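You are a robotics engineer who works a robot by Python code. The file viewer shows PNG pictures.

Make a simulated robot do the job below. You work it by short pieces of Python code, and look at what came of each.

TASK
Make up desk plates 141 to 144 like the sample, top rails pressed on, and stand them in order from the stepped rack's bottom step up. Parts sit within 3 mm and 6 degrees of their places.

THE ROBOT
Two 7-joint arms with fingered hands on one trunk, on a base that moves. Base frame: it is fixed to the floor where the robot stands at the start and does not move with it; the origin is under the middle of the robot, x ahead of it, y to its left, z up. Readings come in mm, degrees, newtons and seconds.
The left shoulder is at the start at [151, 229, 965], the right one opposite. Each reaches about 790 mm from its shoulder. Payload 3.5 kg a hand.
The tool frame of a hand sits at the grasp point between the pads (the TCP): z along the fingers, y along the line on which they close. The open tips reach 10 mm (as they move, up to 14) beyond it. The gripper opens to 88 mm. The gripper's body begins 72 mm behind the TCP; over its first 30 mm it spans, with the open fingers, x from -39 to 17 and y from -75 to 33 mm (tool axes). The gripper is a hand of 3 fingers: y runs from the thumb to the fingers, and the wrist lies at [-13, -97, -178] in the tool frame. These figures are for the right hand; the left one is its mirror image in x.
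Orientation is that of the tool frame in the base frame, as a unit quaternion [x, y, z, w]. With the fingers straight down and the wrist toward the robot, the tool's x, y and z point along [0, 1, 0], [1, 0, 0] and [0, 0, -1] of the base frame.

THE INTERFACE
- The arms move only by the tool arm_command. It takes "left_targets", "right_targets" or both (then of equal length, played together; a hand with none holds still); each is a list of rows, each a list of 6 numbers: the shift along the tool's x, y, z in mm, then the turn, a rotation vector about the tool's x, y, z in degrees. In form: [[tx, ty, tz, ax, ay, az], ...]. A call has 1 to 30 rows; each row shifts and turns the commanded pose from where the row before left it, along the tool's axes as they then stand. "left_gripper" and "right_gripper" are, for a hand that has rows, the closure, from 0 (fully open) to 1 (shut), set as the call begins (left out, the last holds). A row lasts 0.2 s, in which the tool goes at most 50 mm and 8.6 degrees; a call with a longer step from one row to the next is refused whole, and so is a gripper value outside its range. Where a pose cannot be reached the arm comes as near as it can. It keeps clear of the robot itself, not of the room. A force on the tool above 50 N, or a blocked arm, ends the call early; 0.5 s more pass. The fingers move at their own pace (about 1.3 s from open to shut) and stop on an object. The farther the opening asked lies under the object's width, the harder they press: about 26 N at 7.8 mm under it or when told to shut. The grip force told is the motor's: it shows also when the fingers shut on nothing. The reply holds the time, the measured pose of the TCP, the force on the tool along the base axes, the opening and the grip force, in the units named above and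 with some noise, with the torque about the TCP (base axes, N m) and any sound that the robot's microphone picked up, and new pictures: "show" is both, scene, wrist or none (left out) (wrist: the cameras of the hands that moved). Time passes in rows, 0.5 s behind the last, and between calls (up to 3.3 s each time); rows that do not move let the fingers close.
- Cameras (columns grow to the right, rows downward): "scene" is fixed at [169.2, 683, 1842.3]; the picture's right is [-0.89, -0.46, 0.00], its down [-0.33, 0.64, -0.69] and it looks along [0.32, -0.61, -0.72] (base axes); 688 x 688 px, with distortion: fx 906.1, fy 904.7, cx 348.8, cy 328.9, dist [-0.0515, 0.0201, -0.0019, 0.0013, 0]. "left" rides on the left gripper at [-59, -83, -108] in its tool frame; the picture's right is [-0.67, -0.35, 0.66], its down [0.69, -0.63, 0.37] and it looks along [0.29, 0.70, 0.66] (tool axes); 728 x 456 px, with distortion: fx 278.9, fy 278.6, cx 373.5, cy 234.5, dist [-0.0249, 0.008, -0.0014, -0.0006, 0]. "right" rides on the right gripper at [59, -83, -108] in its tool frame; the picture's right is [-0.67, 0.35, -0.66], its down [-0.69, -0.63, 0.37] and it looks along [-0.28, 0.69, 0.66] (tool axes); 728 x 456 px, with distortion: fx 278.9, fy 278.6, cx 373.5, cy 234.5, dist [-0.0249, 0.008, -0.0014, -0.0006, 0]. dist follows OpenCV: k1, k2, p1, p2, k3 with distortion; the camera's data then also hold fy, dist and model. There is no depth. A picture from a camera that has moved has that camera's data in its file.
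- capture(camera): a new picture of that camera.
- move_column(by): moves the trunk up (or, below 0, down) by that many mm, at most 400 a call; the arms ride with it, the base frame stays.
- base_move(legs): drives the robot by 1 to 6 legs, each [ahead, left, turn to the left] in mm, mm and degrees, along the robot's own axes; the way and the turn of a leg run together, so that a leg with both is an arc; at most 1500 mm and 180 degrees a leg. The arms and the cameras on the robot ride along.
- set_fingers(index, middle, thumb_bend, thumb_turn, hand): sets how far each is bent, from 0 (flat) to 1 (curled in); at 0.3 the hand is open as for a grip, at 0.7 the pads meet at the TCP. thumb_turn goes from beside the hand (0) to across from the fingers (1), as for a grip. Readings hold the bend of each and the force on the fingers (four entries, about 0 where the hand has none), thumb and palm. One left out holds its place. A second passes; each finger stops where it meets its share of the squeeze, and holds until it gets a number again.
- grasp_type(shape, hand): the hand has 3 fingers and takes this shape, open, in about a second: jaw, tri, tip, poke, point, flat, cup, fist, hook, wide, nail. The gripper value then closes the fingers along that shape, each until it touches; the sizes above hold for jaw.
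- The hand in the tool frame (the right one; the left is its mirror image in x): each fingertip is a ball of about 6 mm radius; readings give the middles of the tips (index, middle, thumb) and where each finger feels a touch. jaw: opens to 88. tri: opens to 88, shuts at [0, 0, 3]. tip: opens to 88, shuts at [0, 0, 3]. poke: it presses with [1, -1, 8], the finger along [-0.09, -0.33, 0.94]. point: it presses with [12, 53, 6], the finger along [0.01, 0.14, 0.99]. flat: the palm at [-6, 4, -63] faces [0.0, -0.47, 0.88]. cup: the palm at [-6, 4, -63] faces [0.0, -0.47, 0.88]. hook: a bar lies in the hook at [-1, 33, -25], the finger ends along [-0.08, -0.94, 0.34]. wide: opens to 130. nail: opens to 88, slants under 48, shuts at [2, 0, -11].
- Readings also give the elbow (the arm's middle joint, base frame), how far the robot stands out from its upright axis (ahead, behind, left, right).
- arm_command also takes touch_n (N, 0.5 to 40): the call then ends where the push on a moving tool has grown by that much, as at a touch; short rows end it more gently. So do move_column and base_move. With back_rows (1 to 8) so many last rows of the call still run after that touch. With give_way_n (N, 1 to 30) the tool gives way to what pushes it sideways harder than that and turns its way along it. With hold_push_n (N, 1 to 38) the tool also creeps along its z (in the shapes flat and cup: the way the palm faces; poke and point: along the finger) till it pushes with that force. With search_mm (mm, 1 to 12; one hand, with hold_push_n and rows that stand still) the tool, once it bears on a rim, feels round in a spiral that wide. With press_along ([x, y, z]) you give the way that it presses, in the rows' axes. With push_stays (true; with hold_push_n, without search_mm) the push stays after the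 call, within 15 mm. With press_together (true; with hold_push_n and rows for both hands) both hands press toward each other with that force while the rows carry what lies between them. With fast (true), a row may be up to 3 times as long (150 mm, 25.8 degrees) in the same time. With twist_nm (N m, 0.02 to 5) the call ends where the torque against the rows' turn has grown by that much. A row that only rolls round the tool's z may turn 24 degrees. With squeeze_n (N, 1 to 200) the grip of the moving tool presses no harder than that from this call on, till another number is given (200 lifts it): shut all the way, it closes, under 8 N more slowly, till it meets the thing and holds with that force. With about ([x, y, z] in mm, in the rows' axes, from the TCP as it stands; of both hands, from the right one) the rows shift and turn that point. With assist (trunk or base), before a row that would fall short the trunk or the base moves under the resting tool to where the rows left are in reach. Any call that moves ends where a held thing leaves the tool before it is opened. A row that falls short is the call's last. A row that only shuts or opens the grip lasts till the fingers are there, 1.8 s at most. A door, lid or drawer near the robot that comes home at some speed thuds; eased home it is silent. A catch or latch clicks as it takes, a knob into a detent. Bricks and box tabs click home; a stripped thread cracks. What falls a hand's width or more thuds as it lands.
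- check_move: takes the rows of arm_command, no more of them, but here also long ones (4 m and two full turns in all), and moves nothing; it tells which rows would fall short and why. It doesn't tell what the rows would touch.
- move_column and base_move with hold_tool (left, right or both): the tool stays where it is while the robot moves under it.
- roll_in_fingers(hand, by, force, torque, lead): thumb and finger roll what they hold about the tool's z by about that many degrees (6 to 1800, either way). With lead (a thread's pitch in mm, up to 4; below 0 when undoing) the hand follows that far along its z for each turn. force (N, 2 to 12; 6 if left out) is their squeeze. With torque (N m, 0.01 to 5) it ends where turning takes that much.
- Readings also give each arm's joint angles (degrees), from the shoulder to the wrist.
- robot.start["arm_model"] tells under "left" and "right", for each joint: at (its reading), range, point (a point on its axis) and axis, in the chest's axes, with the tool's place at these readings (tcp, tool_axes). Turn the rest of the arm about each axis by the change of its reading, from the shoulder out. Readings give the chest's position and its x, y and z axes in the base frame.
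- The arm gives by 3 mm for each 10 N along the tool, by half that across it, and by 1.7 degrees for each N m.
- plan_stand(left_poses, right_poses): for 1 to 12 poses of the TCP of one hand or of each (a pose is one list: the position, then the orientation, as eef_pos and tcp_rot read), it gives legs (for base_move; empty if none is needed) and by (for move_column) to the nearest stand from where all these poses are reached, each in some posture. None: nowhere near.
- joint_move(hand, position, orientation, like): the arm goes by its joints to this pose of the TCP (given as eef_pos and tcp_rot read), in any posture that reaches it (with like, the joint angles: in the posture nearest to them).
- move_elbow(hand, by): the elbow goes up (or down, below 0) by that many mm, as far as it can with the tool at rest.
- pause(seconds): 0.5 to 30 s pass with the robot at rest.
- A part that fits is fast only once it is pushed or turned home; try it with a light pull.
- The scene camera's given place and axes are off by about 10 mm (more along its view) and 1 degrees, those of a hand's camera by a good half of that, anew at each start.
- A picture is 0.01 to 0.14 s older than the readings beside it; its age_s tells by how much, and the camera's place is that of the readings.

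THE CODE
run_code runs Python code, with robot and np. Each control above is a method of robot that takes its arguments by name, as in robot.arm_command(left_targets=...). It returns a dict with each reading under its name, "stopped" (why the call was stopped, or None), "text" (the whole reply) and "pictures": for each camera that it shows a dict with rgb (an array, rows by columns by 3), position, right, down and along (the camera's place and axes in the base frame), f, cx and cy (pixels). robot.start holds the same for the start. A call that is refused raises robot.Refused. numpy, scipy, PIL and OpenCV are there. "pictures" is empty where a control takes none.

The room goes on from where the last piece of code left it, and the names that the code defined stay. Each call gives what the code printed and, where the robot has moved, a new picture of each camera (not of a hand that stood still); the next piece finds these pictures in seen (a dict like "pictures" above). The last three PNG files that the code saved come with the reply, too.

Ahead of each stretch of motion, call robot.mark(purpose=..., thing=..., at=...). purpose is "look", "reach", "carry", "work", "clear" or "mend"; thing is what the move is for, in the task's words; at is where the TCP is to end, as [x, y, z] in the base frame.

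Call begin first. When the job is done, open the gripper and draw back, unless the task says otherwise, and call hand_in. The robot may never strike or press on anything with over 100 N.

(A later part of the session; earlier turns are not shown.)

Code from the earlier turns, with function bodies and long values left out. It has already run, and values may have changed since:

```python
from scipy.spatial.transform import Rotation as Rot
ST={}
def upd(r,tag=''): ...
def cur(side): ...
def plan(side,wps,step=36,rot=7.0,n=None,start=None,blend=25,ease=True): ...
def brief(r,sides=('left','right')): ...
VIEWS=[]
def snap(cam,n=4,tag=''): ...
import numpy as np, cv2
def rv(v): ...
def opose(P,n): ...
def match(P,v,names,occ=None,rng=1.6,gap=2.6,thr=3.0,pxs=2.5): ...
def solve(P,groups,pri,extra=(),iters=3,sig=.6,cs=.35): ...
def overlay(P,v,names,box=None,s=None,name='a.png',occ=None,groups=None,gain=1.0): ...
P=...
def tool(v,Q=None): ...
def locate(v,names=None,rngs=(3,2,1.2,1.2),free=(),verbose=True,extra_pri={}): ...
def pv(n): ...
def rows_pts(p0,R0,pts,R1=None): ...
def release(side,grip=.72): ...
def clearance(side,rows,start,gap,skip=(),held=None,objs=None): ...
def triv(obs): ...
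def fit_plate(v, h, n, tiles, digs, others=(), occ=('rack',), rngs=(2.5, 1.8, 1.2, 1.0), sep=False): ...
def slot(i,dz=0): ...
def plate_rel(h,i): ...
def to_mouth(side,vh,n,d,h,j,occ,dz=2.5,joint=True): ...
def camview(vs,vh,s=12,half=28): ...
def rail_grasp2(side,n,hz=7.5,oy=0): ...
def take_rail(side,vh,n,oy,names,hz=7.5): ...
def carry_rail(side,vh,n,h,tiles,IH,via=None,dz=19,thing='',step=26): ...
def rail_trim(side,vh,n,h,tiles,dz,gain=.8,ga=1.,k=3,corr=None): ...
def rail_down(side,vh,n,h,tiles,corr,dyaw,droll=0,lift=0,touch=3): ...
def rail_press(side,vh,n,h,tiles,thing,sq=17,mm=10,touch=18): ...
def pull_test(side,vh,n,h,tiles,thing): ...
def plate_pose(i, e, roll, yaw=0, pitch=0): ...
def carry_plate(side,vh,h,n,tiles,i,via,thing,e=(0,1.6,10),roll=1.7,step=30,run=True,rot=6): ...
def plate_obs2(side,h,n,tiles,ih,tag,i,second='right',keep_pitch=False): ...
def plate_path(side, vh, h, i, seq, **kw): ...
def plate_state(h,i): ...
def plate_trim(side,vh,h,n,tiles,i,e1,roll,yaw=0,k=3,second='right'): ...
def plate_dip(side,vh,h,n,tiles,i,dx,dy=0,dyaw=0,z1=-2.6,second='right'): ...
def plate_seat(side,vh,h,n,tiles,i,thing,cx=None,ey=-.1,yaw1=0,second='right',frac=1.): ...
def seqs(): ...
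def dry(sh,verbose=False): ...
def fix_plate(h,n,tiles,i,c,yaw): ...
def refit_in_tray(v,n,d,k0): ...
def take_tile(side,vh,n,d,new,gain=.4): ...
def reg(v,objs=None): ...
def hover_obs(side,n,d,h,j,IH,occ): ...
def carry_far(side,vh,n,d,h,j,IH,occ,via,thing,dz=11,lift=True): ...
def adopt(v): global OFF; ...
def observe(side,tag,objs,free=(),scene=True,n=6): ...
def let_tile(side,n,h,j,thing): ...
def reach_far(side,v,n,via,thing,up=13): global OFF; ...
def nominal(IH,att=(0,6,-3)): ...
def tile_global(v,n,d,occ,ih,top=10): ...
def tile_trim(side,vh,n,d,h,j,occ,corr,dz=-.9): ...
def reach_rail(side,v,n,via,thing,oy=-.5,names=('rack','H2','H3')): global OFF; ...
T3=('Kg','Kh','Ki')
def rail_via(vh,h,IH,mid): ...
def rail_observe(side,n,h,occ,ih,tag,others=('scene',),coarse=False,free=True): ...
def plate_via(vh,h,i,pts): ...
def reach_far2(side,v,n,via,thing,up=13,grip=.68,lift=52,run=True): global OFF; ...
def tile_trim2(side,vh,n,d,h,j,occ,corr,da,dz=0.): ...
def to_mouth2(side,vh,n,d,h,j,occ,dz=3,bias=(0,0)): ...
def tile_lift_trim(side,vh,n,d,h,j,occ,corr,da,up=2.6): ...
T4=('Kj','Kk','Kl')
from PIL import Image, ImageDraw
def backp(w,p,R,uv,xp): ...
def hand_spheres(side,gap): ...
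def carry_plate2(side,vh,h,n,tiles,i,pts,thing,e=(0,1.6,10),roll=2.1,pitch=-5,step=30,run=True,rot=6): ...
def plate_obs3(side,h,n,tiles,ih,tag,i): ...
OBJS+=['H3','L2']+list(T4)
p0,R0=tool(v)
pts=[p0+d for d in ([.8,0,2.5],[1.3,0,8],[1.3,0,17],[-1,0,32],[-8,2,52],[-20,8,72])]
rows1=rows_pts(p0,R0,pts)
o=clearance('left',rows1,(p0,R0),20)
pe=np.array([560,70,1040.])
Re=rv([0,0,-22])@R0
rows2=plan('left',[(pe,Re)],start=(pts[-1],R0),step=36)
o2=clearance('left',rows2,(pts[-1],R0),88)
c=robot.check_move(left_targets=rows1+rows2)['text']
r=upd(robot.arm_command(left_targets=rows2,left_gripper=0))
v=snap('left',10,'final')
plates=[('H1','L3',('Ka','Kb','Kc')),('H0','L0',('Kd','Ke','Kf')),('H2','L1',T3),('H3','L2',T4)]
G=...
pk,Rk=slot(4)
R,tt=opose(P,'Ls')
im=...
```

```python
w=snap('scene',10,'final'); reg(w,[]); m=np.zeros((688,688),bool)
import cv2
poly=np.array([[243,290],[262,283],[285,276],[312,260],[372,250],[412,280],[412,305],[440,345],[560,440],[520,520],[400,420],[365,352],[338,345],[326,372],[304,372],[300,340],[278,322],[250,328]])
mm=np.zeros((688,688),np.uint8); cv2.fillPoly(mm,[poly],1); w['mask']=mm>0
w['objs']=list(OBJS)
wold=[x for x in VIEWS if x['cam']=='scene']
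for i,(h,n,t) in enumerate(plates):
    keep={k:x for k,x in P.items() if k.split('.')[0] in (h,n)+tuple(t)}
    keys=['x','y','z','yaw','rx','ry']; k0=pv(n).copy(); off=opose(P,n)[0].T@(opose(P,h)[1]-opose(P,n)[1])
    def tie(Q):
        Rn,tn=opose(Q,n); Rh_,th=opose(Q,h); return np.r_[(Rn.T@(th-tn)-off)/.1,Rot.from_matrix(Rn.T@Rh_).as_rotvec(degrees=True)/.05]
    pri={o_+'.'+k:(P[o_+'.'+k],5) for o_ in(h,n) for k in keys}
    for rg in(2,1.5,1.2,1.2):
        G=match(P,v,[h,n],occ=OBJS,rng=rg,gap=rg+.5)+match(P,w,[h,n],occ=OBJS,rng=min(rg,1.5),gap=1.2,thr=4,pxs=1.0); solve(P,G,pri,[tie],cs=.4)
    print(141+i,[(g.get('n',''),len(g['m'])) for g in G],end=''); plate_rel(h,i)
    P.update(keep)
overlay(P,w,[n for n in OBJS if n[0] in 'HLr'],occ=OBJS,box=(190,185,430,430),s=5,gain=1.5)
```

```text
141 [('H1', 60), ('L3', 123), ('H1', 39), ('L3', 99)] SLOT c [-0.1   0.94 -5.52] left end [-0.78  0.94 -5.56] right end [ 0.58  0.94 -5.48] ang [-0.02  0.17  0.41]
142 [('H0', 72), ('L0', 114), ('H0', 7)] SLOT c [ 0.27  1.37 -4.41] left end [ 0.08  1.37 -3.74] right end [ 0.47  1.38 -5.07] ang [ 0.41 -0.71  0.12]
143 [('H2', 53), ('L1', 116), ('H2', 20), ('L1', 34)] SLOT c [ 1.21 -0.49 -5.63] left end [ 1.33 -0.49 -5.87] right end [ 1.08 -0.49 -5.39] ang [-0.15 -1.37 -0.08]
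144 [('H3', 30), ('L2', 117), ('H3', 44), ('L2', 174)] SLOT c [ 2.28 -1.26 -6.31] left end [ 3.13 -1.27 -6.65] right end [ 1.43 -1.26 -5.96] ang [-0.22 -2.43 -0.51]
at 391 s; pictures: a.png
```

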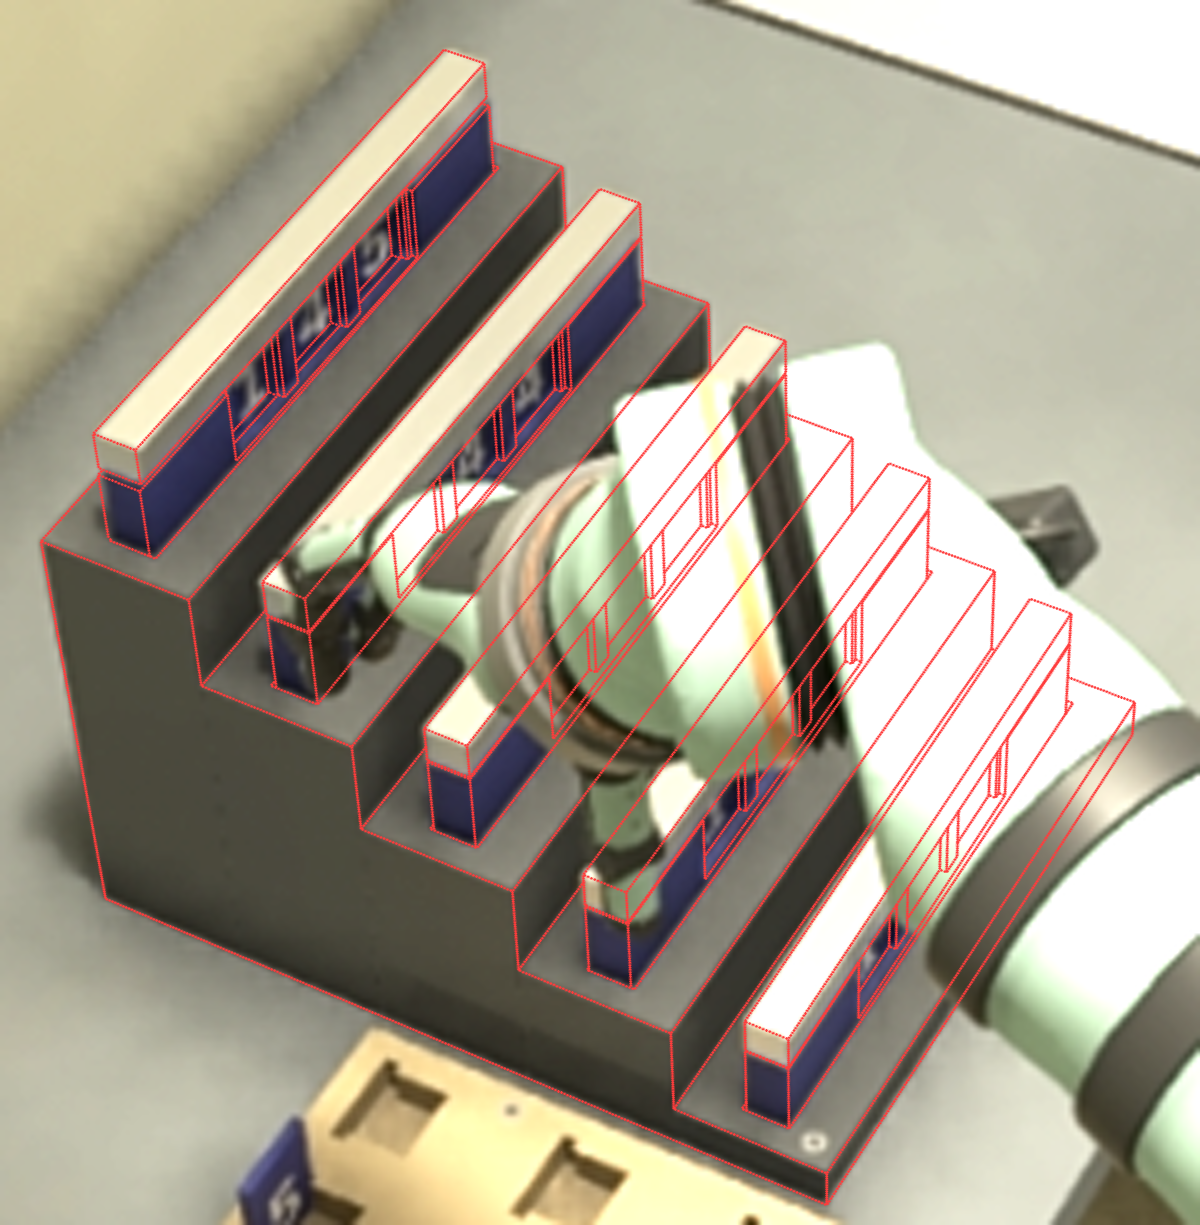

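Request:
hand_in()

```text
Handed in.
```

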